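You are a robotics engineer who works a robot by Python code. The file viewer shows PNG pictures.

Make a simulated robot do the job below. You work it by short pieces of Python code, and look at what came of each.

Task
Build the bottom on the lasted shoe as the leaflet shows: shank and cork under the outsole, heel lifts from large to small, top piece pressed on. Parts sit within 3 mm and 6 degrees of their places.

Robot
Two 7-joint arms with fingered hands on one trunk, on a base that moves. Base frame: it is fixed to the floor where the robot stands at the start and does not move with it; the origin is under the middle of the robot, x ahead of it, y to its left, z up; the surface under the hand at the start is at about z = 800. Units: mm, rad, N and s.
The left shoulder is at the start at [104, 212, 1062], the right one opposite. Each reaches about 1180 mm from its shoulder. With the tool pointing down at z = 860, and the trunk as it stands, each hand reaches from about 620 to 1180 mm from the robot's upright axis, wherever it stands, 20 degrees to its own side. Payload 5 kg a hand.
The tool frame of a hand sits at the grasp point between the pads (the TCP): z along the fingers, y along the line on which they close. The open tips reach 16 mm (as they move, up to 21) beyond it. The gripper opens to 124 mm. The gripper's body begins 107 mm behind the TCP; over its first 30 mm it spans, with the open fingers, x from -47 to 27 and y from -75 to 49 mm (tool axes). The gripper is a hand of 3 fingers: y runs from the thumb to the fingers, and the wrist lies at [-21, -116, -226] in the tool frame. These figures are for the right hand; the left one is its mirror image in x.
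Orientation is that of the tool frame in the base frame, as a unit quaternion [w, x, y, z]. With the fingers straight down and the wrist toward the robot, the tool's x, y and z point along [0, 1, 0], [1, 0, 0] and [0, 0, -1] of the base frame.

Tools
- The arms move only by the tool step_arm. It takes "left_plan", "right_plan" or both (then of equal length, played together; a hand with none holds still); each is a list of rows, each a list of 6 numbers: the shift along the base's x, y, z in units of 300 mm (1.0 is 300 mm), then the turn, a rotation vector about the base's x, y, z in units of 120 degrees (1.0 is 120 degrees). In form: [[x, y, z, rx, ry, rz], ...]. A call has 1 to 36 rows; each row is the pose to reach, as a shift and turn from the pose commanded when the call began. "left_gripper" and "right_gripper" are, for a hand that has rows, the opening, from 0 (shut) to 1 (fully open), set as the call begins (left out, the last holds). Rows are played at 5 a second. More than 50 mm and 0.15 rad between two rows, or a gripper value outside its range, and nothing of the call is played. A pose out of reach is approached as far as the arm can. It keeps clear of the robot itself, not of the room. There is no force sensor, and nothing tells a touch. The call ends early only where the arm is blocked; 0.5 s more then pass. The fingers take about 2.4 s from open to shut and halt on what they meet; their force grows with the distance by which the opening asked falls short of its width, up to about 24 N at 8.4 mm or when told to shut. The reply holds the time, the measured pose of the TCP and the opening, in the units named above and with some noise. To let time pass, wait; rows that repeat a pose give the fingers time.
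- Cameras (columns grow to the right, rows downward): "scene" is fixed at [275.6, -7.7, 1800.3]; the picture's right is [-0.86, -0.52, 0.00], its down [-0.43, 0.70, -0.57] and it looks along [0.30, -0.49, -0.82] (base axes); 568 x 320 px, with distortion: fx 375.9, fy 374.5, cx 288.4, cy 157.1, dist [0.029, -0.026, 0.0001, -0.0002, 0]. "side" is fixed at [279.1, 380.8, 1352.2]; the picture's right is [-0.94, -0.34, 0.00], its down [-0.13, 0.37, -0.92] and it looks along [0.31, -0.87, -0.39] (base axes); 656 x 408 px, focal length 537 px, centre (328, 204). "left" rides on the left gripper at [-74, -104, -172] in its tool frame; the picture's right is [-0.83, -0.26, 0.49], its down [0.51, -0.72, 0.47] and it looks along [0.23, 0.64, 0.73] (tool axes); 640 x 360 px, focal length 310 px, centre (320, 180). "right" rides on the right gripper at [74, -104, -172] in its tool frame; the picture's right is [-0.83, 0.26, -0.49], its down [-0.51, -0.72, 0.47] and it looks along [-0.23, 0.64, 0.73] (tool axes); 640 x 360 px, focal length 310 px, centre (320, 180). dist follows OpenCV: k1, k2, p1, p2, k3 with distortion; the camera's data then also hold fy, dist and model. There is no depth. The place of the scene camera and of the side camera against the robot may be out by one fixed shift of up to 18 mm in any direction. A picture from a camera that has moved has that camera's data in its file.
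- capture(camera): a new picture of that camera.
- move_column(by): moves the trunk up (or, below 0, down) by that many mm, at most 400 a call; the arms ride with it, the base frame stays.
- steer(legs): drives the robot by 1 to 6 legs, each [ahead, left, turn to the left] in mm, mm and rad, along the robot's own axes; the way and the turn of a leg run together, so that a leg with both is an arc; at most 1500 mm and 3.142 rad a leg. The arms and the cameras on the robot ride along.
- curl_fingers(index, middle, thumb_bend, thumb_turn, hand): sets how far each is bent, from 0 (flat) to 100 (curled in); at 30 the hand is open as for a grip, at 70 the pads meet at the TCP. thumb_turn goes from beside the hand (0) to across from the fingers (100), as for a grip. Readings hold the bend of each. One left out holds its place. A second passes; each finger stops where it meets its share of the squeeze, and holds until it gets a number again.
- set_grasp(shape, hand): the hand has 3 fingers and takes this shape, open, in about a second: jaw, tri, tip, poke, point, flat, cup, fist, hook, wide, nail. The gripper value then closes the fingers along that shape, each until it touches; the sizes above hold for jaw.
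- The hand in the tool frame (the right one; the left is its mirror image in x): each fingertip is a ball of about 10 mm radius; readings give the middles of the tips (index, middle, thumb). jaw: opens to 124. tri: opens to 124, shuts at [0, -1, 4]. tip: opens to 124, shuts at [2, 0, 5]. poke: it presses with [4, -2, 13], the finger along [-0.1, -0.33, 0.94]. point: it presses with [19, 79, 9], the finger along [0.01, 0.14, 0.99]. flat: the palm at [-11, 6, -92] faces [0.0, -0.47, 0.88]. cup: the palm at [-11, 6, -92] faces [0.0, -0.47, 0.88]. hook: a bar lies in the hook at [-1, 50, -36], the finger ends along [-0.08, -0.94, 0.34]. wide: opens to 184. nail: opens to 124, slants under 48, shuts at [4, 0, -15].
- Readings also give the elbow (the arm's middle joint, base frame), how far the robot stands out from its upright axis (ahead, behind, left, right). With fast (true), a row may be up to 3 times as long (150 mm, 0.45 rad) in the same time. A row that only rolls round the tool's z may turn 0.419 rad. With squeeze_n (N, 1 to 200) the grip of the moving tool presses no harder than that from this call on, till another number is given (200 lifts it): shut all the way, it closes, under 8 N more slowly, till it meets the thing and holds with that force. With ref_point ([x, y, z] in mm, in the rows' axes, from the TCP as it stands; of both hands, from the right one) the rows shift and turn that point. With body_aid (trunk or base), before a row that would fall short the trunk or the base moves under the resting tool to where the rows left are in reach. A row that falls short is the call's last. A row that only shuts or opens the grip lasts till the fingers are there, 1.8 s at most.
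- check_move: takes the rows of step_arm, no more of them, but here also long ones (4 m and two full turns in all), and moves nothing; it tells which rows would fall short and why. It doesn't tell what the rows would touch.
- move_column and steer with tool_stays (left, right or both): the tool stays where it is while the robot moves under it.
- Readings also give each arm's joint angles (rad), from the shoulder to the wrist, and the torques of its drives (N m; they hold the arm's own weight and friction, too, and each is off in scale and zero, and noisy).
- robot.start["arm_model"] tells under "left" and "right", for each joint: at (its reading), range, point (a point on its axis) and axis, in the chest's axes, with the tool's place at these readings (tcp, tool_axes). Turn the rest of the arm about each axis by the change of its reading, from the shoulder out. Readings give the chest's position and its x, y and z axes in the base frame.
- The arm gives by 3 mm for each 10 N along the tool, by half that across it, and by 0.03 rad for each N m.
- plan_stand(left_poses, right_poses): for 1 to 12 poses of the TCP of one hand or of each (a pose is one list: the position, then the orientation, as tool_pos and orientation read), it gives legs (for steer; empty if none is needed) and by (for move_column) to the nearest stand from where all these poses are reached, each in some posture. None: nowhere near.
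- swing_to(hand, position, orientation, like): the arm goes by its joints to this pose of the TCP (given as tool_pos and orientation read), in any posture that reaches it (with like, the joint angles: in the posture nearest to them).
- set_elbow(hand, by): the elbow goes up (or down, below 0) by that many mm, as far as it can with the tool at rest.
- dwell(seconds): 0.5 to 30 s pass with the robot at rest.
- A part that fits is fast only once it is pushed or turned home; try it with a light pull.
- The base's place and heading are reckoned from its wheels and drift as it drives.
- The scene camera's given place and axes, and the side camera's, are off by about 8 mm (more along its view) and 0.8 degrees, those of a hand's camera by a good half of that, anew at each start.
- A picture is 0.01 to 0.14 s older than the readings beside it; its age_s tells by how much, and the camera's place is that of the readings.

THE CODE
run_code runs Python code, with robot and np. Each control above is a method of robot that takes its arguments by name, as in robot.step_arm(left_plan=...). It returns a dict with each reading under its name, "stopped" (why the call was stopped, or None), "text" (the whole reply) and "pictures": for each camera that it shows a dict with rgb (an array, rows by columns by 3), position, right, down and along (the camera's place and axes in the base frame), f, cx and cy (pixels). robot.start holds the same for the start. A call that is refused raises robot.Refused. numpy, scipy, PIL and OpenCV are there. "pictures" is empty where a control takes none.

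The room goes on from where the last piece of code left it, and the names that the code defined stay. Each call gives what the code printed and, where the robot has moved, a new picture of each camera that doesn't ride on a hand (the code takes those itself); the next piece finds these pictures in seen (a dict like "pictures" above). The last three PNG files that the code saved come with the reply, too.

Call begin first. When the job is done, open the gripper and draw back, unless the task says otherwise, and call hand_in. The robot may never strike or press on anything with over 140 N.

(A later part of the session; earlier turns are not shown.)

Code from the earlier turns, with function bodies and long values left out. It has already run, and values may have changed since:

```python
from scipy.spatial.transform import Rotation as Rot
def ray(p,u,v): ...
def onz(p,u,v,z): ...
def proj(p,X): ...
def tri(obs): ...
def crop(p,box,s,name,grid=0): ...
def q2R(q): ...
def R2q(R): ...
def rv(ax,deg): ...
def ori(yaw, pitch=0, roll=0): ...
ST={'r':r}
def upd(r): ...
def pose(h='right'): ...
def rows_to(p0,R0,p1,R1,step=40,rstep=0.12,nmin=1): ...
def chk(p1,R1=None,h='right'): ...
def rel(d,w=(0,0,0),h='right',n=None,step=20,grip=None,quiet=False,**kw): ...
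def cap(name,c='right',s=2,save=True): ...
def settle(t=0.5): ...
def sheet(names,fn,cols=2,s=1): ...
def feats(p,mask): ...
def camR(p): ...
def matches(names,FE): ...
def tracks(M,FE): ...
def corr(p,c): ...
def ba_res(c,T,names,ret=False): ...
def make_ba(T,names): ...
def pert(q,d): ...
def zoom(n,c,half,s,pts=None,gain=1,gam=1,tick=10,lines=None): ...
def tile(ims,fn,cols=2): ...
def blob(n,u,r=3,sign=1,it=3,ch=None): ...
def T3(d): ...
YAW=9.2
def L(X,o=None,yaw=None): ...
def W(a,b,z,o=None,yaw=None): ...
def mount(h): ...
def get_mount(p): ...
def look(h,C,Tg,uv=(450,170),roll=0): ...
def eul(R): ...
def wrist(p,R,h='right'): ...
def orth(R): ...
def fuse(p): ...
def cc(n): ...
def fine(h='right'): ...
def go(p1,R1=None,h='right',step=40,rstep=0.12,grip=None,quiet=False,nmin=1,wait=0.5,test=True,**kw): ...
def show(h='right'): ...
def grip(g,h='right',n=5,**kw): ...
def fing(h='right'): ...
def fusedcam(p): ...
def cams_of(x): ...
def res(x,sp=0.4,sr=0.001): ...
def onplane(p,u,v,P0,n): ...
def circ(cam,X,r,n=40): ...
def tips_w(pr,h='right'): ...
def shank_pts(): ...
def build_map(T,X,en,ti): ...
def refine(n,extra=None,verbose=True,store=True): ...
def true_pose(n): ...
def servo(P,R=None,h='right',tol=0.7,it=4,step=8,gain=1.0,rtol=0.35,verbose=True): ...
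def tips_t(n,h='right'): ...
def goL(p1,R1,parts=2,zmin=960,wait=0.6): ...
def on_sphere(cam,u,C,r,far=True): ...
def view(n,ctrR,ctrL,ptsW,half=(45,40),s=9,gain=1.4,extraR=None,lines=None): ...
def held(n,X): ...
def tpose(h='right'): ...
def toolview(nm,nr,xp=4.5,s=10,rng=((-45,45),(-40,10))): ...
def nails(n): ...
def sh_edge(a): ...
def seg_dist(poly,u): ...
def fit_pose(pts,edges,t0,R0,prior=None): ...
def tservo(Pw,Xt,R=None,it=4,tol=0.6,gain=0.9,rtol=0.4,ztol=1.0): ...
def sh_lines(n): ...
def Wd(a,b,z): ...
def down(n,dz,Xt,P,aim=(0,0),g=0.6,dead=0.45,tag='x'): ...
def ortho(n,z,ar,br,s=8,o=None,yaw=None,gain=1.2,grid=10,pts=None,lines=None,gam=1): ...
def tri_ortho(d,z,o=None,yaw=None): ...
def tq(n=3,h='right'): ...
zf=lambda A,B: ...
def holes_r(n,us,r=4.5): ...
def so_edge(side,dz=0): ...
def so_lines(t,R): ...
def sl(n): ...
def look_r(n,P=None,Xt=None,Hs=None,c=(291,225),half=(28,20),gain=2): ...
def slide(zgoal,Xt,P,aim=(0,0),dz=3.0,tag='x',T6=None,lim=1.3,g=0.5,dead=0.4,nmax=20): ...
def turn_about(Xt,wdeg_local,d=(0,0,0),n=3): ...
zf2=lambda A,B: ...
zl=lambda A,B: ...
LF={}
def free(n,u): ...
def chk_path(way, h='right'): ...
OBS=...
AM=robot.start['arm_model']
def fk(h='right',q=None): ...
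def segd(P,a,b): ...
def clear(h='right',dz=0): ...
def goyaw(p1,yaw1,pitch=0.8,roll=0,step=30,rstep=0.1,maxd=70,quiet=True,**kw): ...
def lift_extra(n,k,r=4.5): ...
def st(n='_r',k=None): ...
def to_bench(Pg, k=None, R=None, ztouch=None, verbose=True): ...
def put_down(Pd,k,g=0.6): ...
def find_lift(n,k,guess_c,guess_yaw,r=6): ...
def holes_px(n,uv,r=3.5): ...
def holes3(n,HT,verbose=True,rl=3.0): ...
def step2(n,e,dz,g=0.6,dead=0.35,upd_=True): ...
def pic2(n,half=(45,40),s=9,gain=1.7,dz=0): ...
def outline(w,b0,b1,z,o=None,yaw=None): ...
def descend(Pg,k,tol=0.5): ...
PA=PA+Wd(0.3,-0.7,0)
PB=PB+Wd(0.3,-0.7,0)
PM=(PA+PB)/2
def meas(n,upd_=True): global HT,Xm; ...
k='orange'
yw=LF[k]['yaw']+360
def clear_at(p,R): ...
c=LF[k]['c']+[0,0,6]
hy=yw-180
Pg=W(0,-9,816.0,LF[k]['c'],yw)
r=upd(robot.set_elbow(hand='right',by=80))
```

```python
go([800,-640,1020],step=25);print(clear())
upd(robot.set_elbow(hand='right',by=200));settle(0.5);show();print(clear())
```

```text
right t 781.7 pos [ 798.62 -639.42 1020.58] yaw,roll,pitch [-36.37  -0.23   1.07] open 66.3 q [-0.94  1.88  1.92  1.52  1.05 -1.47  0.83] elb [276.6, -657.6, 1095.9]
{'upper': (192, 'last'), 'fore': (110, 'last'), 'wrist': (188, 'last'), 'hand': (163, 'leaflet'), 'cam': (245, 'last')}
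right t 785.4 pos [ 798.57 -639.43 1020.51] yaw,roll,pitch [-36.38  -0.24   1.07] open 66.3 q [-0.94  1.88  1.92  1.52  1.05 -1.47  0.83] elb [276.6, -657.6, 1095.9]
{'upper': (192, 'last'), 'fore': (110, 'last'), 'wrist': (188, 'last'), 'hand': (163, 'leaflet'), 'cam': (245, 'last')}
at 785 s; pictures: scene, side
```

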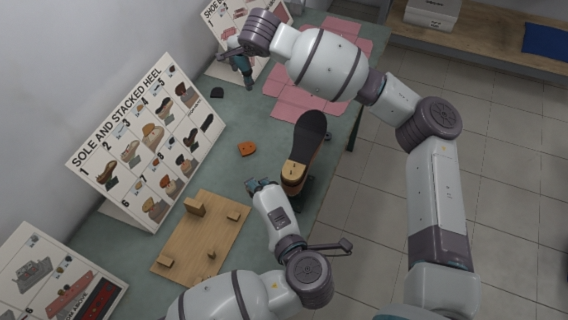

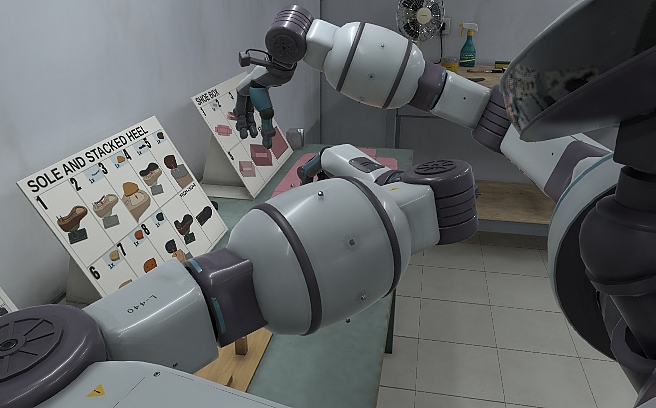

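```python
def fkR(q,h='right'):
    r=ST['r'];m=AM[h];R=np.eye(3);t=np.zeros(3);pts=[]
    for i in range(7):
        p=np.array(m['point'][i]);pts.append(R@p+t);Q=Rot.from_rotvec(np.array(m['axis'][i])*(q[i]-m['at'][i])).as_matrix()
        t=R@(p-Q@p)+t;R=R@Q
    pts.append(R@np.array(m['tcp'])+t);C=np.array(r['chest axes']).T
    return np.array(pts)@C.T+np.array(r['chest position']),C@R
def selfm(q0,steps,ds):
    P0,R0=fkR(q0);q=np.array(q0,float);out=[];prev=None
    f=lambda q:np.r_[(fkR(q)[0][7]-P0[7])/300,Rot.from_matrix(fkR(q)[1]@R0.T).as_rotvec()]
    for s in range(steps):
        J=np.array([(f(q+1e-5*e)-f(q))/1e-5 for e in np.eye(7)]).T;n=np.linalg.svd(J)[2][-1]
        if prev is None: n=n*np.sign(fkR(q+0.01*n)[0][3][2]-fkR(q)[0][3][2])*np.sign(ds)
        elif n@prev<0: n=-n
        prev=n;q=q+abs(ds)*n
        for _ in range(3): q=q-np.linalg.pinv(J)@f(q)
        out.append((q.copy(),fkR(q)[0][3]))
    return out
q0=ST['r']['right_joint angles']
for q,e_ in selfm(q0,30,0.1)[1::2]: print(q,e_)
```

```text
[-0.82  1.87  1.76  1.52  1.08 -1.44  0.85] [ 273.6  -659.04 1110.17]
[-0.7   1.87  1.61  1.52  1.12 -1.4   0.86] [ 269.27 -659.57 1124.97]
[-0.59  1.87  1.46  1.52  1.15 -1.37  0.88] [ 265.38 -659.4  1139.77]
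[-0.47  1.88  1.3   1.52  1.19 -1.33  0.89] [ 261.83 -658.51 1155.01]
[-0.35  1.89  1.15  1.52  1.22 -1.3   0.91] [ 258.55 -656.79 1171.18]
[-0.24  1.91  1.    1.52  1.26 -1.25  0.92] [ 255.55 -654.   1188.8 ]
[-0.13  1.94  0.84  1.52  1.31 -1.21  0.94] [ 252.92 -649.74 1208.49]
[-0.03  1.98  0.69  1.52  1.36 -1.15  0.95] [ 250.88 -643.41 1230.87]
[ 0.05  2.03  0.55  1.52  1.42 -1.09  0.97] [ 249.83 -634.18 1256.36]
[ 0.12  2.09  0.4   1.52  1.49 -1.01  0.98] [ 250.4  -621.12 1284.78]
[ 0.17  2.17  0.27  1.52  1.57 -0.92  0.98] [ 253.3  -603.63 1314.98]
[ 0.2   2.25  0.15  1.52  1.66 -0.83  0.98] [ 259.01 -581.78 1344.97]
[ 0.21  2.34  0.04  1.52  1.77 -0.74  0.96] [ 267.53 -556.5  1372.58]
[ 0.21  2.42 -0.06  1.52  1.89 -0.65  0.92] [ 278.32 -529.38 1396.08]
[ 0.2   2.5  -0.14  1.52  2.02 -0.57  0.87] [ 290.42 -502.33 1414.57]
at 785 s; pictures: none, as the robot has not moved
```

```python
sm=selfm(q0,20,0.1);qa=np.array(q0);qb=sm[17][0]
print([ (fkR(qa+(qb-qa)*s)[0][7]-fkR(qa)[0][7]).round(0) for s in (0.25,0.5,0.75)])
r=ST['r'];r=upd(robot.swing_to(hand='right',position=list(r['right_tool_pos']),orientation=list(r['right_orientation']),like=[float(x) for x in qb]));print(r['stopped']);settle(0.5);show();print(clear())
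```

```text
[array([22., 38., -5.]), array([30., 52., -8.]), array([23., 40., -6.])]
None
right t 789.9 pos [ 798.58 -639.85 1021.01] yaw,roll,pitch [-36.25  -0.39   0.99] open 66.3 q [-0.89  1.88  1.85  1.52  1.06 -1.46  0.83] elb [274.6, -654.9, 1102.9]
{'upper': (196, 'last'), 'fore': (114, 'last'), 'wrist': (189, 'last'), 'hand': (163, 'leaflet'), 'cam': (245, 'last')}
at 790 s; pictures: scene, side
```

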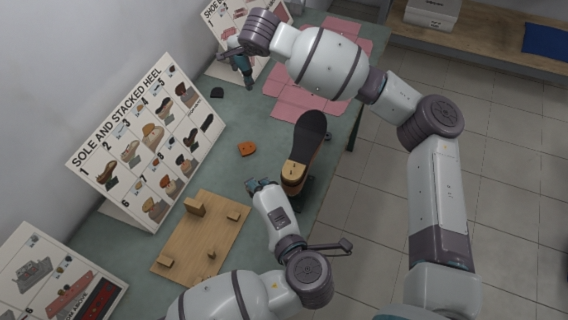

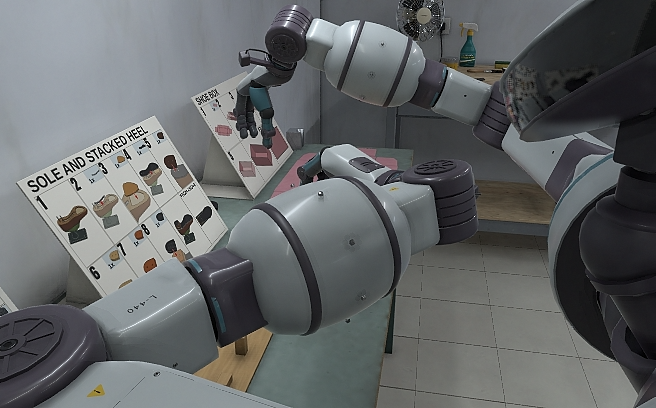

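```python
print(r['text'][:200])
r=ST['r'];r=upd(robot.swing_to(hand='right',position=[760.,-590.,1090.],orientation=list(r['right_orientation']),like=[0.2,2.2,0.25,1.65,1.6,-1.0,1.0]));print(r['stopped']);settle(0.5);show();print(clear())
```

```text
time_s: 789.4
left_tool_pos: [534.9, -338.8, 1009.7]
left_orientation: [0.314, 0.796, 0.49, 0.164]
left_opening: 11.9
left_shape: jaw
left_bend: [66.0, 66.0, 66.0, 100.0]
left_fingertips: [[-8.7, 16.4
None
right t 795.0 pos [ 760.14 -590.92 1090.76] yaw,roll,pitch [-36.36  -0.28   1.17] open 66.3 q [-0.71  1.87  1.78  1.64  1.11 -1.61  0.9 ] elb [266.0, -659.2, 1133.7]
{'upper': (218, 'last'), 'fore': (162, 'last'), 'wrist': (241, 'last'), 'hand': (219, 'leaflet'), 'cam': (302, 'last')}
at 795 s; pictures: scene, side
```

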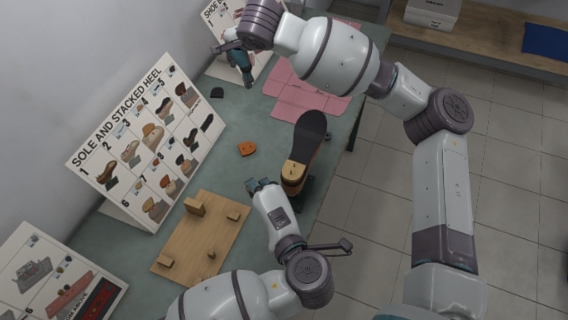

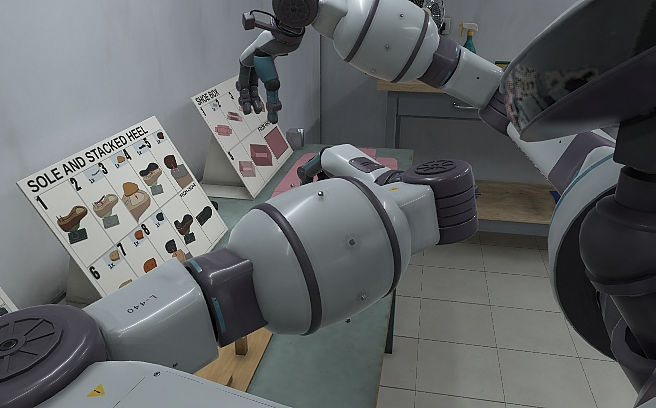

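```python
goyaw([770,-480,1080],-60,pitch=1.0);show()
for i in range(2):
    upd(robot.set_elbow(hand='right',by=70));settle(0.5);show()
print(clear())
```

```text
right t 797.0 pos [ 771.22 -476.2  1078.46] yaw,roll,pitch [-59.8   -0.35   0.73] open 66.2 q [-0.67  2.06  1.69  1.72  1.05 -1.93  1.47] elb [346.8, -614.9, 1155.4]
right t 799.1 pos [ 771.1  -475.98 1078.7 ] yaw,roll,pitch [-59.77  -0.31   0.73] open 66.2 q [-0.3   2.09  1.19  1.72  1.23 -1.75  1.56] elb [319.0, -610.6, 1229.6]
right t 800.8 pos [ 770.83 -475.08 1078.64] yaw,roll,pitch [-59.77  -0.31   0.73] open 66.2 q [-0.02  2.19  0.78  1.72  1.39 -1.56  1.61] elb [299.7, -588.2, 1303.2]
{'upper': (310, 'last'), 'fore': (249, 'last'), 'wrist': (275, 'leaflet'), 'hand': (194, 'leaflet'), 'cam': (241, 'leaflet')}
at 801 s; pictures: scene, side
```

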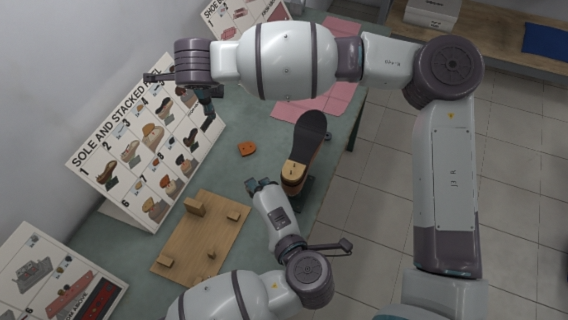

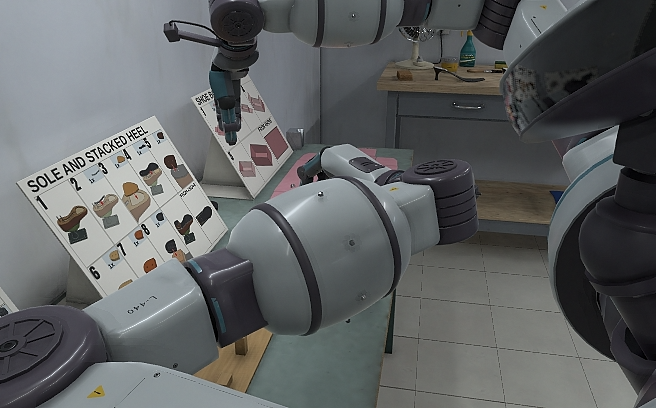

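```python
goyaw(Pg+[0,0,130],hy,pitch=1.0);print(clear(dz=-130),ST['r']['right_elbow'])
go(Pg+[0,0,50],step=20,quiet=True);print(clear(dz=-50),ST['r']['right_elbow'])
if clear(dz=-50)['fore'][0]<35: upd(robot.set_elbow(hand='right',by=70));settle(0.5);print(clear(dz=-50),ST['r']['right_elbow'])
rel([0,0,-14],step=5,quiet=True);settle(0.5)
cap('m1');refine('m1');find_lift('m1',k,LF[k]['c'],LF[k]['yaw']);LF[k]['yaw']%=360;yw=LF[k]['yaw'];Pg=W(-0.8,-9,816.0,LF[k]['c'],yw);show()
```

```text
{'upper': (288, 'last'), 'fore': (33, 'last'), 'wrist': (39, 'last'), 'hand': (61, 'last'), 'cam': (86, 'last')} [229.8, -656.9, 1205.0]
{'upper': (268, 'last'), 'fore': (25, 'last'), 'wrist': (40, 'last'), 'hand': (62, 'last'), 'cam': (86, 'last')} [241.7, -660.1, 1182.9]
{'upper': (297, 'last'), 'fore': (36, 'last'), 'wrist': (41, 'last'), 'hand': (63, 'last'), 'cam': (87, 'last')} [254.2, -635.9, 1248.4]
m1 n 31 d [ 0.98 -0.5  -0.93] [ 0.03 -0.01  0.03] res 1.2 -> 0.95
orange [ 746.06 -549.9   809.7 ] yaw -216.37776483259316 dist 24.127959782935758
right t 808.0 pos [ 750.26 -542.43  849.13] yaw,roll,pitch [-36.16   0.26   1.17] open 66.2 q [-0.    2.03  0.34  1.86  1.11 -0.94  1.47] elb [254.8, -633.7, 1243.2]
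at 808 s; pictures: scene, side, m1.png
```

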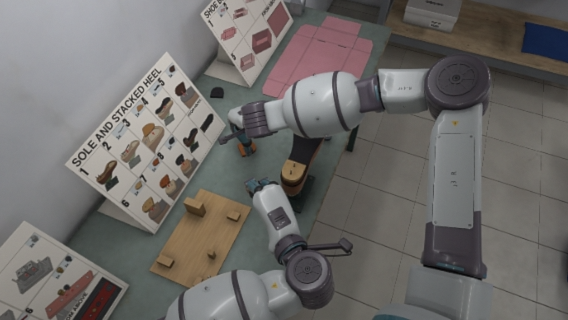

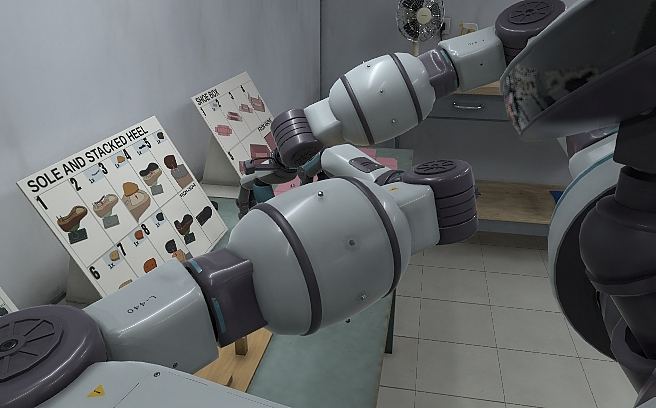

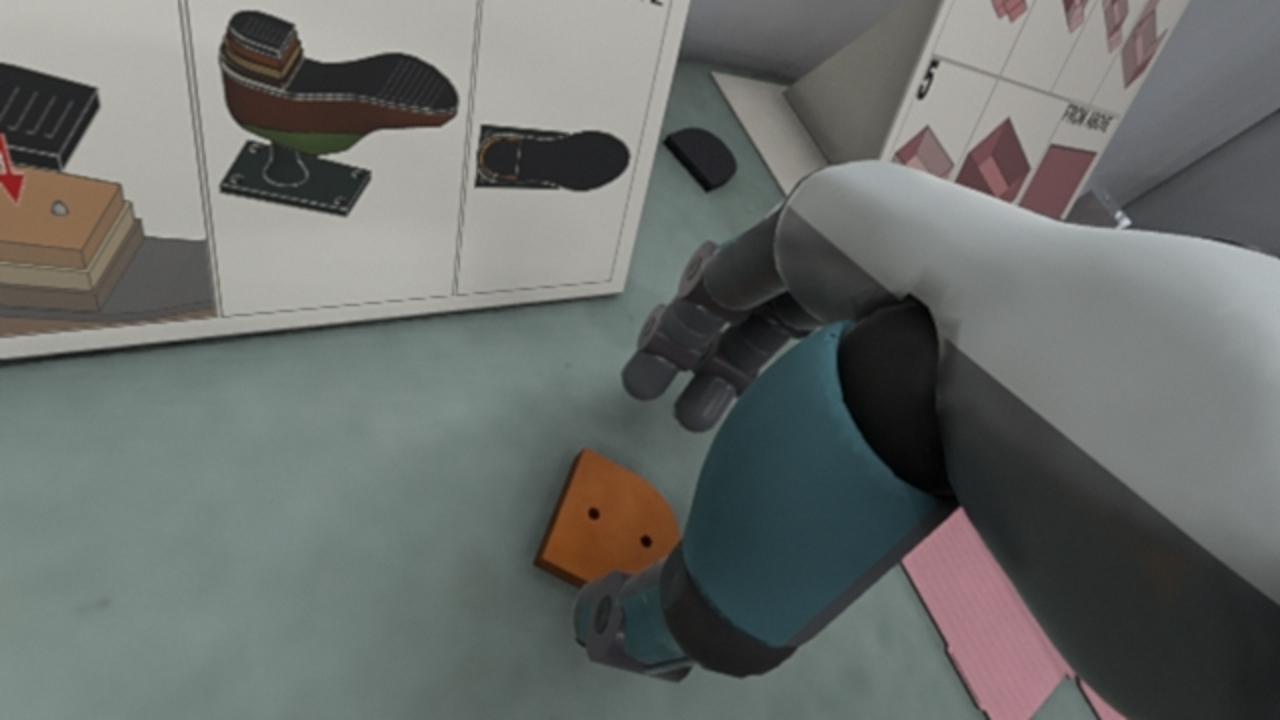

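```python
t,R=st(k=k);rel(Pg+[0,0,14]-t,step=5,quiet=True);settle(0.5)
descend(Pg,k,tol=0.3)
grip(0.0,n=10,squeeze_n=5);settle(1.0);fing()
cap('m2',save=False);refine('m2',verbose=False);t,R=true_pose('m2');zg=t[2];print(t,eul(R))
hB=holes_px('m2',[proj(cc('m2'),LF[k]['B'])]);print(hB)
rel([0,0,7],step=2,quiet=True);settle(1.0);cap('m3');print(holes_px('m3',hB),st()[0]);fing()
```

```text
[ 0.09 -0.28  4.92] [-2.71 -0.92  0.13  0.07]
  [-0.2   0.39  2.34] [-2.92 -0.82  0.01  0.15]
  [-0.74  0.7   1.01] [-2.17 -0.97  0.21  0.1 ]
  [-0.14 -0.05  0.38] [-2.44 -0.9  -0.01  0.07]
  [-0.36  0.32  0.26] [-1.97 -0.71 -0.02  0.08]
open 43.8 bend [60.0, 59.0, 56.0, 100.0] tips [[13.0, 25.9, 5.1], [-11.9, 27.0, 3.8], [0.2, -38.3, 4.2]]
[ 751.17 -542.6   816.33] [-36.09   0.23   0.89]
[[316.37 249.79]]
[[317.22 249.12]] [ 752.15 -543.34  821.24]
open 43.2 bend [59.0, 58.0, 56.0, 100.0] tips [[13.0, 25.9, 5.1], [-12.4, 27.9, 5.3], [-1.1, -38.2, 3.3]]
at 825 s; pictures: scene, side, m3.png
```

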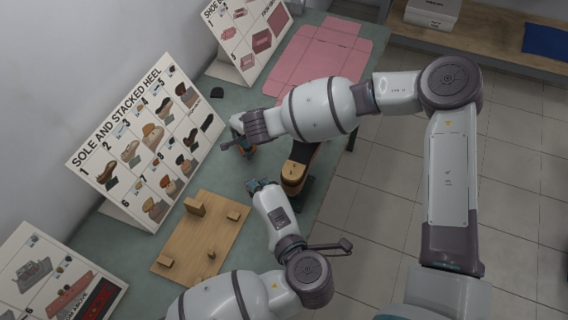

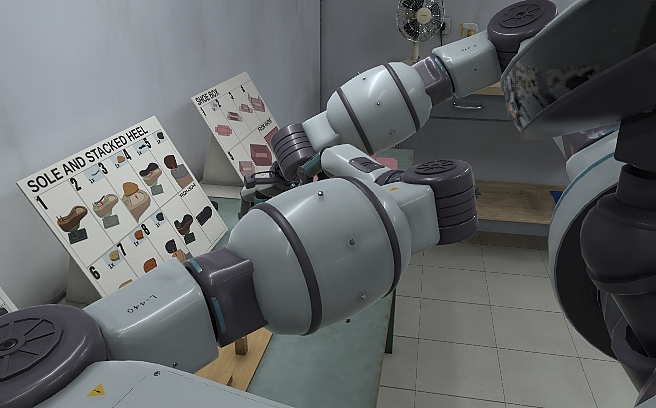

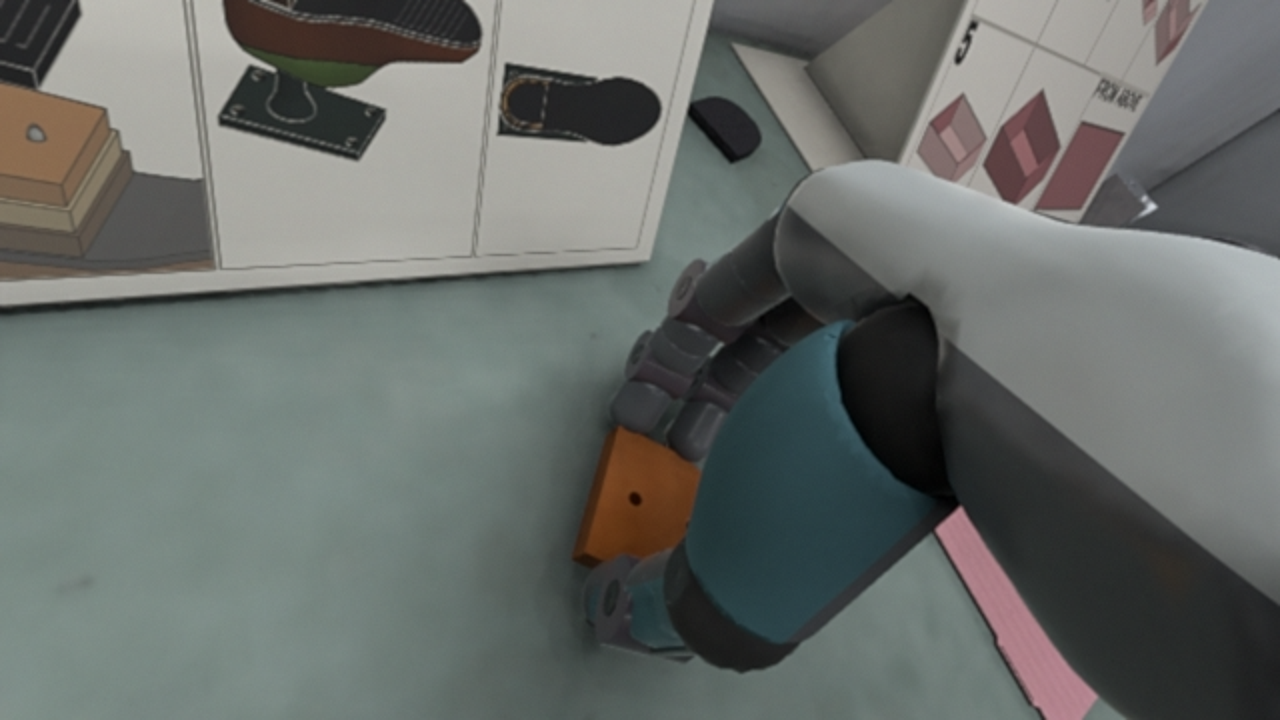

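```python
rel([0,0,6],step=3,quiet=True)
def stage(p,y):
    goyaw(p,y,pitch=1.0,step=15,rstep=0.07);cap('_',save=False);c_=clear()
    print(y,holes_px('_',hB),ST['r']['right_opening'],fine()[0],{a:b[0] for a,b in c_.items()},ST['r']['right_elbow'])
    if c_['fore'][0]<32: upd(robot.set_elbow(hand='right',by=50));settle(0.5);print('  elbow',ST['r']['right_elbow'],clear()['fore'])
    return ST['r']['right_opening']>35
for p,y in (([800,-600,828],-36),([802,-632,828],-20),([802,-632,828],10),([800,-632,828],40),([797,-632,828],70),([795,-632,828],100)):
    if not stage(p,y): break
cap('m4');show()
```

```text
-36 [[316.33 248.96]] 43.0 [ 799.4  -598.54  829.47] {'upper': 264, 'fore': 37, 'wrist': 64, 'hand': 55, 'cam': 101} [294.5, -620.6, 1240.1]
-20 [[316.25 248.9 ]] 43.0 [ 801.87 -634.08  826.74] {'upper': 265, 'fore': 26, 'wrist': 48, 'hand': 62, 'cam': 83} [274.8, -640.1, 1218.7]
  elbow [300.4, -606.4, 1271.4] (36, 'last')
10 [[316.03 248.92]] 43.0 [ 800.77 -632.17  827.26] {'upper': 248, 'fore': 25, 'wrist': 62, 'hand': 57, 'cam': 65} [262.5, -654.3, 1180.2]
  elbow [283.9, -631.2, 1227.9] (35, 'last')
40 [[315.82 248.76]] 42.9 [ 800.56 -632.23  829.59] {'upper': 208, 'fore': 42, 'wrist': 108, 'hand': 57, 'cam': 54} [304.0, -639.5, 1167.7]
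70 [[315.91 248.77]] 42.9 [ 796.7  -630.4   826.53] {'upper': 136, 'fore': 35, 'wrist': 144, 'hand': 64, 'cam': 90} [360.1, -612.4, 1122.4]
100 [[315.5  248.69]] 42.9 [ 795.94 -632.21  828.07] {'upper': 70, 'fore': 22, 'wrist': 109, 'hand': 74, 'cam': 151} [449.7, -540.1, 1097.9]
  elbow [456.0, -531.8, 1112.6] (33, 'last')
right t 844.9 pos [ 795.98 -631.72  827.67] yaw,roll,pitch [100.13   0.23   0.91] open 42.9 q [-0.77  2.36  0.7   0.46  2.84 -1.77 -2.2 ] elb [456.0, -531.8, 1112.6]
at 845 s; pictures: scene, side, m4.png
```

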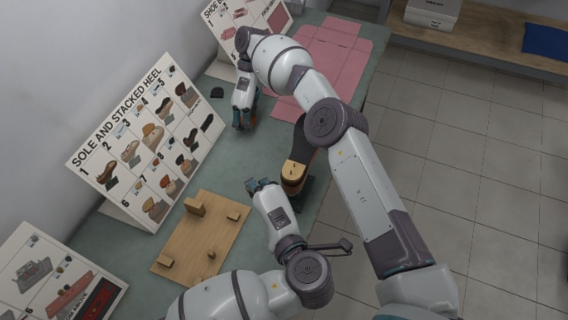

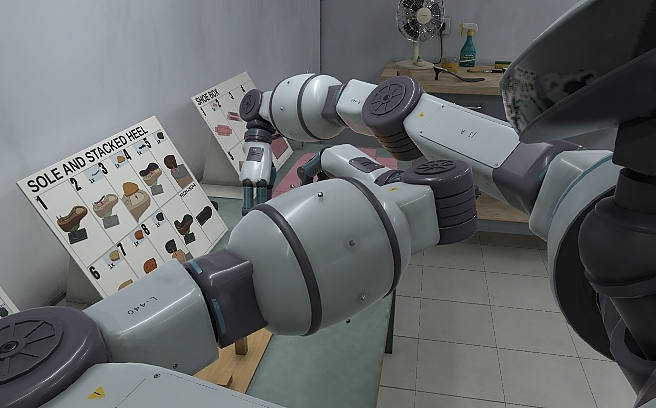

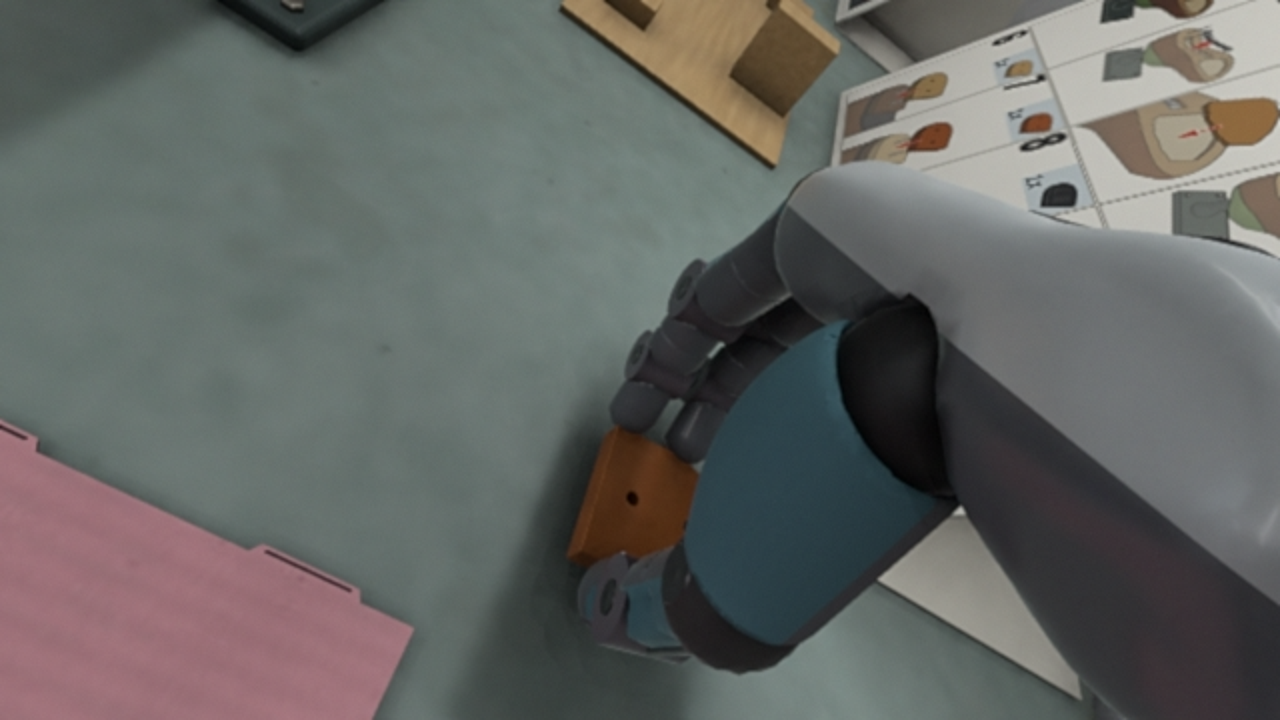

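```python
t,R=st();print(t);rel([0,0,zg+3.5-t[2]],step=3,quiet=True);settle(0.5);print(clear())
t,R=st();print(t);rel([0,0,zg+0.8-t[2]],step=1.5,quiet=True);settle(0.5);t,R=st();print(t,clear())
grip(0.53,n=6,squeeze_n=200);settle(0.5);fing()
rel([0,0,12],step=4,quiet=True);rel([0,0,48],step=16,quiet=True);settle(0.5);print(clear())
goyaw([795,-632,880],70,pitch=1.0);print(clear())
cap('m5');refine('m5')
```

```text
[ 796.18 -631.98  826.13]
{'upper': (79, 'last'), 'fore': (25, 'last'), 'wrist': (106, 'leaflet2'), 'hand': (69, 'leaflet'), 'cam': (148, 'leaflet2')}
[ 795.43 -632.69  820.34]
[ 794.78 -634.26  818.62] {'upper': (75, 'last'), 'fore': (23, 'last'), 'wrist': (105, 'leaflet2'), 'hand': (70, 'leaflet'), 'cam': (148, 'leaflet2')}
open 64.7 bend [49.0, 49.0, 50.0, 100.0] tips [[12.4, 41.5, 5.1], [-11.6, 41.5, 5.0], [0.7, -44.0, 2.7]]
{'upper': (98, 'last'), 'fore': (61, 'last'), 'wrist': (133, 'leaflet2'), 'hand': (97, 'leaflet'), 'cam': (171, 'last')}
{'upper': (156, 'last'), 'fore': (71, 'last'), 'wrist': (160, 'last'), 'hand': (94, 'leaflet'), 'cam': (107, 'last')}
m5 n 98 d [ 0.88  0.05 -0.54] [-0.01  0.05 -0.04] res 1.38 -> 0.65
at 856 s; pictures: scene, side, m5.png
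```

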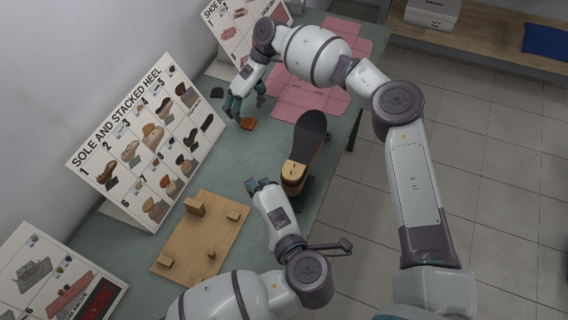

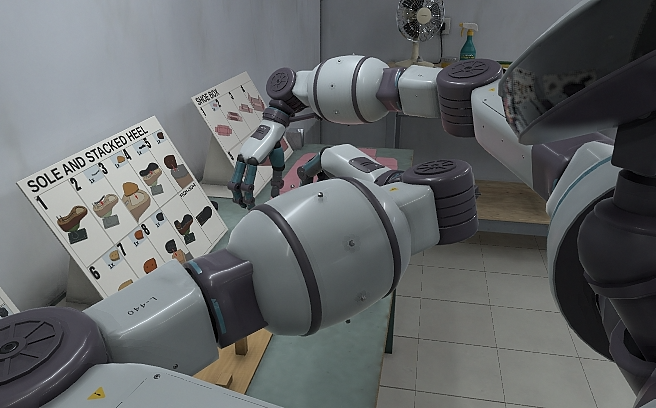

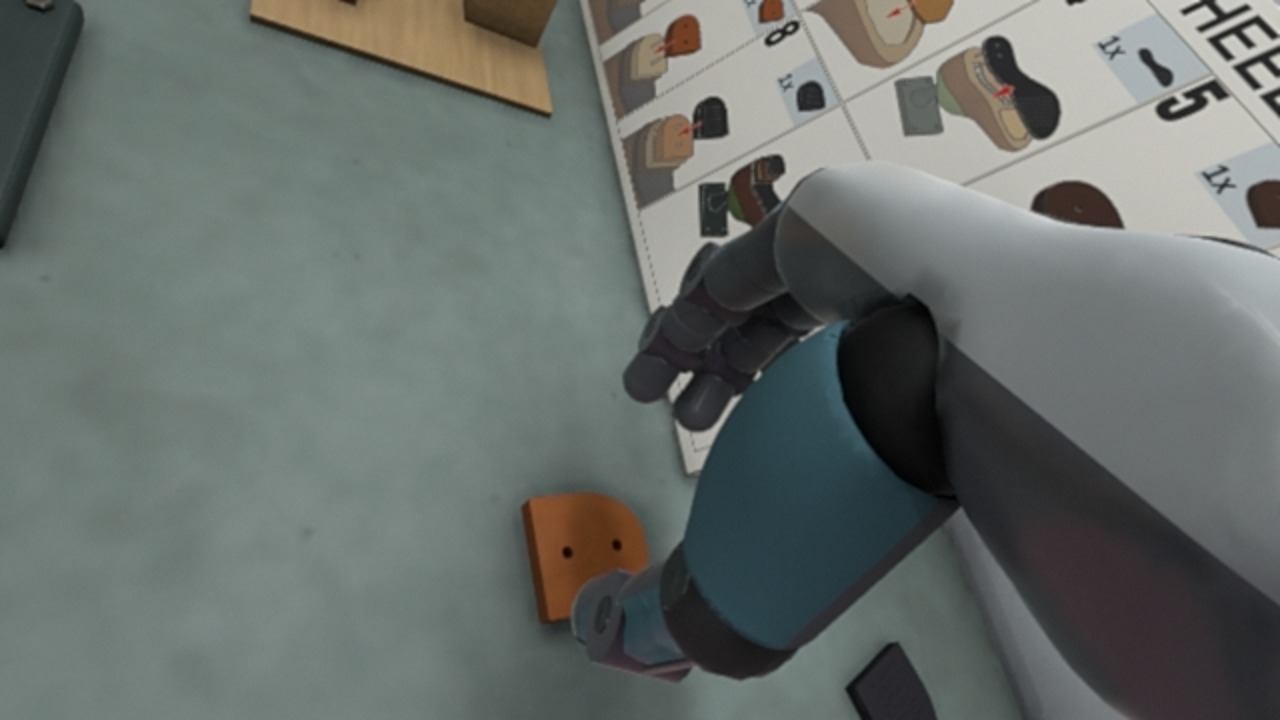

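```python
A_=onz(cc('m5'),308,272.3,809.7);B_=onz(cc('m5'),283.5,276,809.7);d=A_-B_
find_lift('m5',k,(A_+B_)/2,np.degrees(np.arctan2(d[1],d[0]))-90)
yw=LF[k]['yaw'];Pg=W(0.8,-9,816.0,LF[k]['c'],yw);print(clear_at(Pg,ori(yw,1)))
for y in (35,0,-40,yw):
    goyaw(Pg+[0,0,70],y,pitch=1.0);c_=clear();print(y,{a:b[0] for a,b in c_.items()},ST['r']['right_elbow'])
print(clear(dz=-70));cap('m6');show()
```

```text
orange [ 804.8  -635.98  809.7 ] yaw -77.05859021996676 dist 23.832885609681863
{'wrist': (117, 'last'), 'hand': (78, 'leaflet'), 'cam': (70, 'leaflet')}
35 {'upper': 224, 'fore': 76, 'wrist': 121, 'hand': 92, 'cam': 77} [275.2, -651.7, 1154.0]
0 {'upper': 266, 'fore': 70, 'wrist': 88, 'hand': 93, 'cam': 98} [237.8, -661.3, 1178.1]
-40 {'upper': 266, 'fore': 72, 'wrist': 86, 'hand': 99, 'cam': 135} [262.2, -643.3, 1211.6]
-77.05859021996676 {'upper': 246, 'fore': 99, 'wrist': 125, 'hand': 111, 'cam': 106} [331.0, -598.3, 1242.2]
{'upper': (246, 'last'), 'fore': (52, 'last'), 'wrist': (105, 'last'), 'hand': (79, 'leaflet'), 'cam': (70, 'leaflet')}
right t 864.9 pos [ 796.7  -639.68  886.25] yaw,roll,pitch [-76.92  -0.05   0.78] open 64.7 q [-0.23  2.15  0.56  1.5   1.3  -1.32  1.8 ] elb [331.0, -598.3, 1242.2]
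at 865 s; pictures: scene, side, m6.png
```

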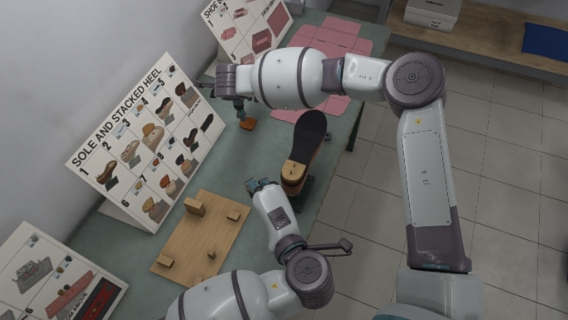

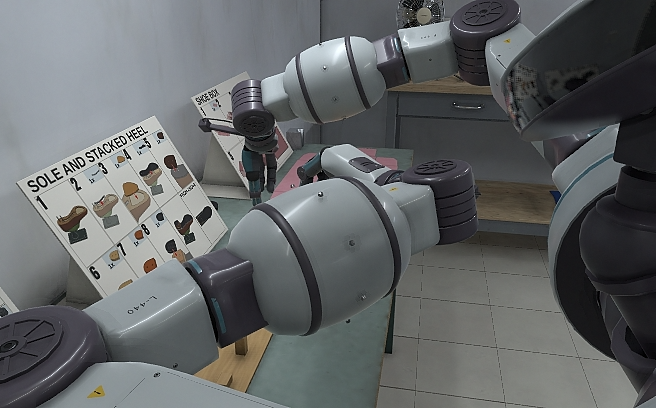

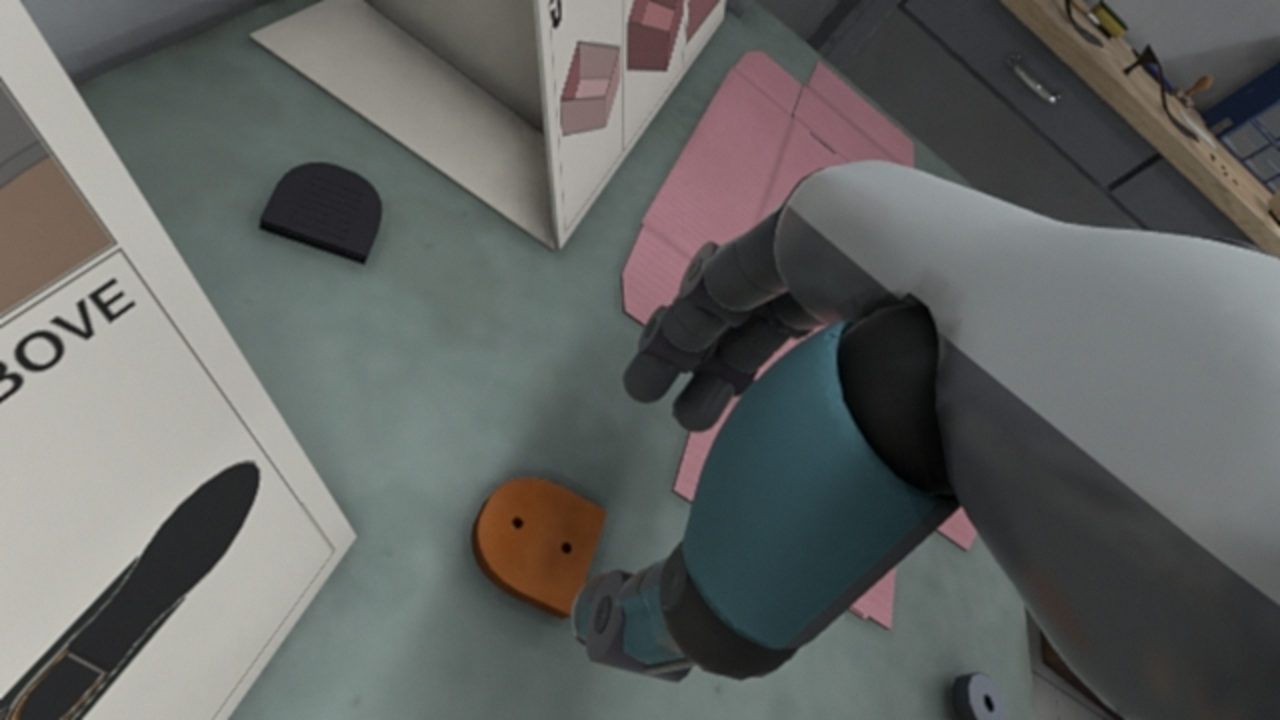

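```python
rel([0,0,-24],step=12,quiet=True);rel([0,0,-8],step=4,quiet=True);settle(0.5)
cap('n0',save=False);refine('n0');find_lift('n0',k,LF[k]['c'],LF[k]['yaw']);yw=LF[k]['yaw'];Pg=W(1.0,-9,816.0,LF[k]['c'],yw)
t,R=st(k=k);print(eul(R));rel(Pg+[0,0,14]-t,[0,0,yw-eul(R)[0]],step=5,quiet=True);settle(0.5);print(clear(dz=-14))
descend(Pg+[0,0,0.3],k,tol=0.4)
T0=tq(2);grip(0.0,n=10,squeeze_n=3);settle(1.0);fing()
cap('n2');refine('n2',verbose=False);find_lift('n2',k,LF[k]['c'],LF[k]['yaw'])
h0=holes_px('n2',[proj(cc('n2'),LF[k]['A']),proj(cc('n2'),LF[k]['B'])]);print(h0.ravel(),true_pose('n2')[0],(tq(2)-T0)[[1,3,4,5,6]]);print([L(x,LF[k]['c'],LF[k]['yaw']) for x in tips_t('n2')])
```

```text
n0 n 3 d [-0.75  0.58 -0.17] [ 0.03  0.04 -0.01] res 1.92 -> 0.14
orange [ 804.89 -635.39  809.7 ] yaw -76.83885224583338 dist 23.959861109546914
[-76.78   0.01   0.81]
{'upper': (221, 'last'), 'fore': (49, 'last'), 'wrist': (106, 'last'), 'hand': (76, 'leaflet'), 'cam': (68, 'leaflet')}
  [-0.15 -0.21  4.39] [-3.21 -1.19 -0.47  0.2 ]
  [-1.07 -0.81  2.29] [-3.3  -1.27 -0.49  0.2 ]
  [0.47 0.2  0.33] [-4.03 -0.82 -0.31  0.18]
open 43.6 bend [57.0, 57.0, 54.0, 100.0] tips [[11.7, 29.2, 5.4], [-11.8, 29.2, 4.5], [0.0, -37.2, 4.0]]
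orange [ 803.98 -635.52  809.7 ] yaw -76.51239423930126 dist 24.11540678346158
[294.26 234.37 323.78 250.25] [ 796.71 -639.41  817.75] [-1.76  0.45 -0.12 -0.14  0.07]
[array([ 31.42,   3.54, 812.71]), array([ 31.26, -19.96, 813.57]), array([-35.07,  -7.73, 813.32])]
at 880 s; pictures: scene, side, n2.png
```

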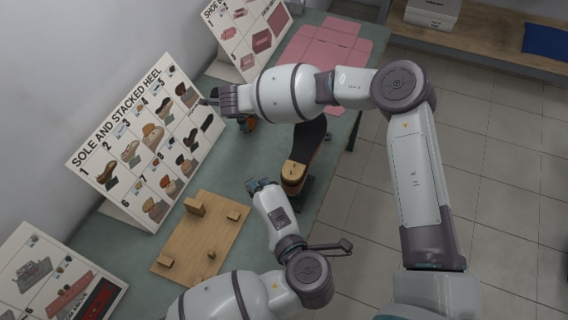

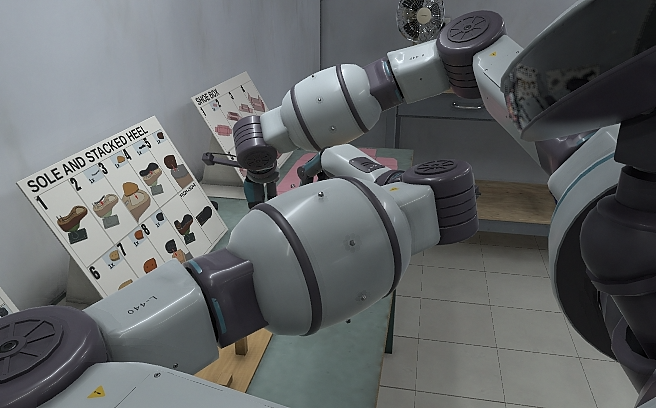

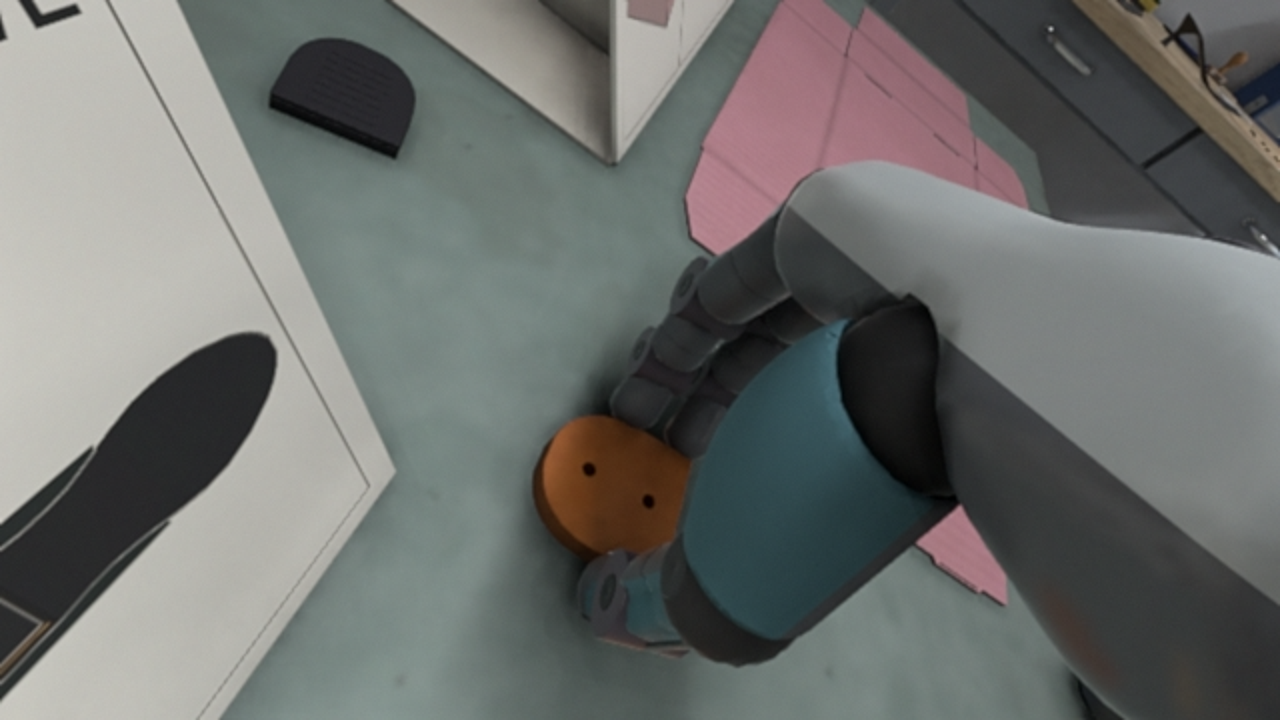

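```python
for i in range(6):
    rel([0,0,-1.0],quiet=True);settle(0.5);cap('n3',save=False);refine('n3',verbose=False);dT=tq(2)-T0
    print(holes_px('n3',h0).ravel(),true_pose('n3')[0],dT[[1,3,4,5,6]],ST['r']['right_opening'])
    if np.hypot(dT[4],dT[5])>0.9: break
grip(0.0,n=3,squeeze_n=5);settle(0.5);cap('n3',save=False);print('5N',holes_px('n3',h0).ravel());fing()
rel([0,0,i+1+8],step=2,quiet=True);settle(0.5)
for i in range(4):
    cap('n4',save=False);refine('n4',verbose=False);print(holes_px('n4',h0).ravel(),true_pose('n4')[0],ST['r']['right_opening']);settle(3)
fing()
```

```text
[294.18 234.41 323.76 250.33] [ 796.09 -639.84  817.97] [-1.16  1.14 -0.3   0.03 -0.08] 42.6
[294.36 234.06 323.85 250.  ] [ 795.42 -637.9   817.22] [-1.38  0.9   0.36  0.14 -0.17] 42.7
[294.36 234.07 323.81 250.02] [ 795.44 -637.91  817.23] [-1.    1.72  0.36  0.14  0.02] 42.7
[294.34 233.94 323.95 249.89] [ 795.58 -638.6   817.55] [-2.32  0.27  0.53  0.24 -0.18] 42.7
[294.49 233.98 324.23 250.01] [ 796.14 -637.83  815.88] [-1.73  1.15  0.45  0.48 -0.08] 42.7
[294.36 234.03 323.99 250.03] [ 796.57 -637.63  816.09] [-3.03  0.55  0.29 -0.03 -0.17] 42.9
5N [294.31 234.71 324.   250.66]
open 41.9 bend [57.0, 57.0, 55.0, 100.0] tips [[11.8, 28.2, 5.2], [-11.8, 29.2, 4.5], [0.1, -37.2, 4.6]]
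[293.89 234.6  323.44 250.69] [ 797.07 -639.24  823.47] 41.5
[293.9  234.59 323.42 250.69] [ 797.11 -639.25  823.37] 41.5
[293.9  234.6  323.45 250.67] [ 797.1  -639.21  823.36] 41.5
[293.87 234.58 323.46 250.66] [ 797.1  -639.23  823.36] 41.5
open 41.5 bend [57.0, 57.0, 55.0, 100.0] tips [[12.8, 29.3, 6.0], [-11.8, 29.2, 4.5], [1.2, -36.9, 4.6]]
at 904 s; pictures: scene, side
```

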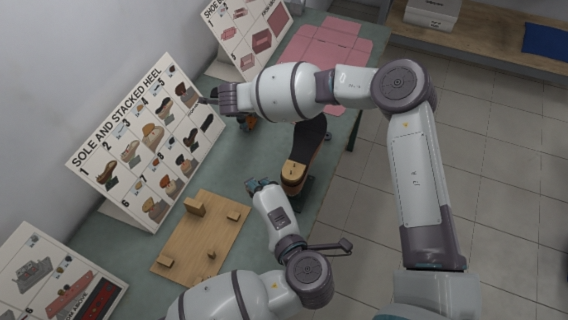

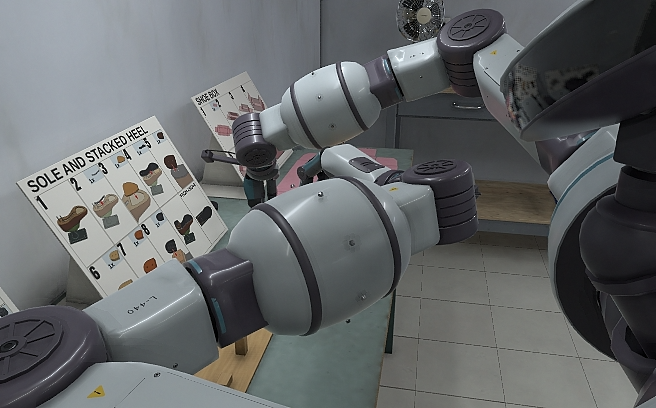

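```python
t2,R2=true_pose('n2');t2=t2-[0,0,0.9];Rlev=rv([0,0,1],YAW-LF[k]['yaw'])@R2;print(eul(Rlev))
HT=np.array([(LF[k][x]-t2)@R2 for x in 'AB']);Xm=HT.mean(0);print(HT)
rel([0,0,8],step=4,quiet=True)
for y in (-50,-20):
    goyaw([800,-637,832],y,pitch=1.0,step=15,rstep=0.06);cap('_',save=False);c_=clear();print(holes_px('_',h0).ravel(),ST['r']['right_opening'],{a:b[0] for a,b in c_.items()})
settle(3);cap('_',save=False);print(holes_px('_',h0).ravel(),ST['r']['right_opening']);fing()
```

```text
[8.83 0.1  0.67]
[[20.01 -2.3   7.16]
 [-4.1  -2.14  7.12]]
[293.71 234.65 323.5  250.77] 41.5 {'upper': 243, 'fore': 34, 'wrist': 73, 'hand': 77, 'cam': 111}
[293.61 234.63 323.36 250.87] 41.5 {'upper': 257, 'fore': 27, 'wrist': 53, 'hand': 66, 'cam': 88}
[293.61 234.61 323.4  250.89] 41.5
open 41.5 bend [57.0, 57.0, 55.0, 100.0] tips [[12.8, 29.3, 6.0], [-11.8, 29.2, 4.5], [1.2, -36.9, 4.6]]
at 913 s; pictures: scene, side
```

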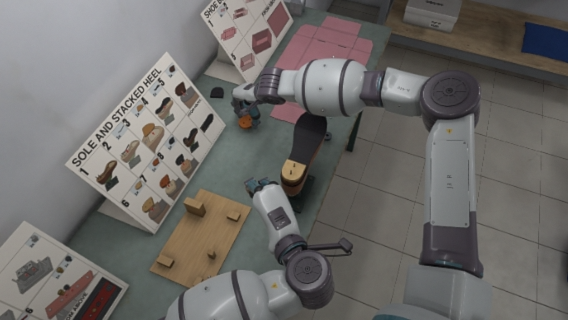

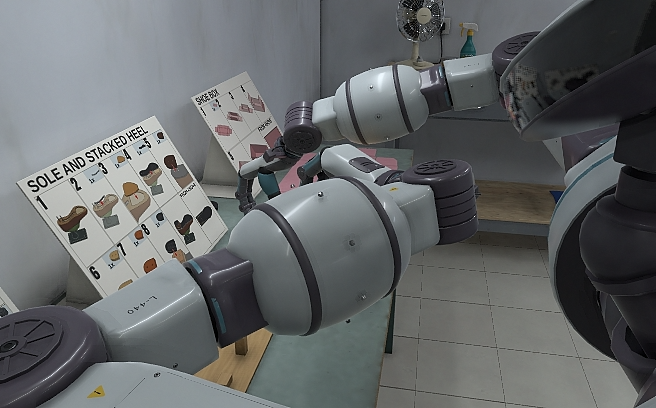

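```python
upd(robot.set_elbow(hand='right',by=70));settle(0.5);show();cap('_',save=False);print(holes_px('_',h0).ravel(),ST['r']['right_opening'])
p0,R0=fine();go([p0[0],p0[1],1035],R0,step=14,quiet=True,wait=0);cap('_',save=False);print(holes_px('_',h0).ravel(),ST['r']['right_opening'],ST['r']['right_elbow'])
Pt=PM+[0,0,45]-Rlev@Xm
go([Pt[0],Pt[1],1035],Rlev,step=14,rstep=0.05);cap('_',save=False);print(holes_px('_',h0).ravel(),ST['r']['right_opening'])
t,R=st();rel(PM+[0,0,26]-(t+R@Xm),step=5,quiet=True);settle(0.5)
tservo(PM+[0,0,20],Xm,Rlev,it=1,gain=0.8)
DCX=0.0;e,T_=meas('p0');holes3('p0',HT)
n='p0';tile([zoom(n+'l',proj(cc(n+'l'),PM+[0,0,0]),(50,50),9,lines=[proj(cc(n+'l'),[P+[0,0,30],P-[0,0,17]]) for P in (PA,PB)],gain=1.6)]+pic2(n,half=(50,50),gain=1.3)[:1],'z1.png',2)
```

```text
right t 914.6 pos [ 800.83 -636.82  833.27] yaw,roll,pitch [-19.97   0.19   0.91] open 41.5 q [-0.06  2.08  0.23  1.55  1.49 -0.55  0.84] elb [280.6, -625.8, 1248.5]
[293.37 234.52 323.24 250.83] 41.5
[293.27 234.53 323.18 250.77] 41.6 [239.1, -619.7, 1296.2]
right t 923.7 pos [ 535.56 -474.73 1035.66] yaw,roll,pitch [ 8.99 -0.06  0.38] open 41.6 q [ 1.36  1.99 -0.51  2.22  1.79 -0.95  0.3 ] elb [0.7, -651.9, 1241.6]
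[293.26 234.69 323.21 250.8 ] 41.6
 err(a,b,z) [ 1.09 -0.09 -6.52] [ 0.24 -0.29 -0.16]
 err(a,b,z) [-0.57  0.87 -1.1 ] [ 0.19 -0.33 -0.24]
p0 A [-0.01 -0.24 20.08] B [-0.2  -0.43 20.43] HTz [8.18 7.69] open 41.6 tq [-2.84 -0.11  1.67  0.2 ]
[293.27 234.69] [452.6  164.18] (array([ 527.65, -454.33, 1000.04]), [0.04, 0.04])
[323.19 250.82] [470.75 148.22] (array([ 531.31, -478.27, 1000.55]), [0.01, 0.01])
A-PA [-0.01 -0.24 20.08] B-PB [-0.2  -0.43 20.43] dist 24.22517942499869
at 927 s; pictures: scene, side, z1.png
```

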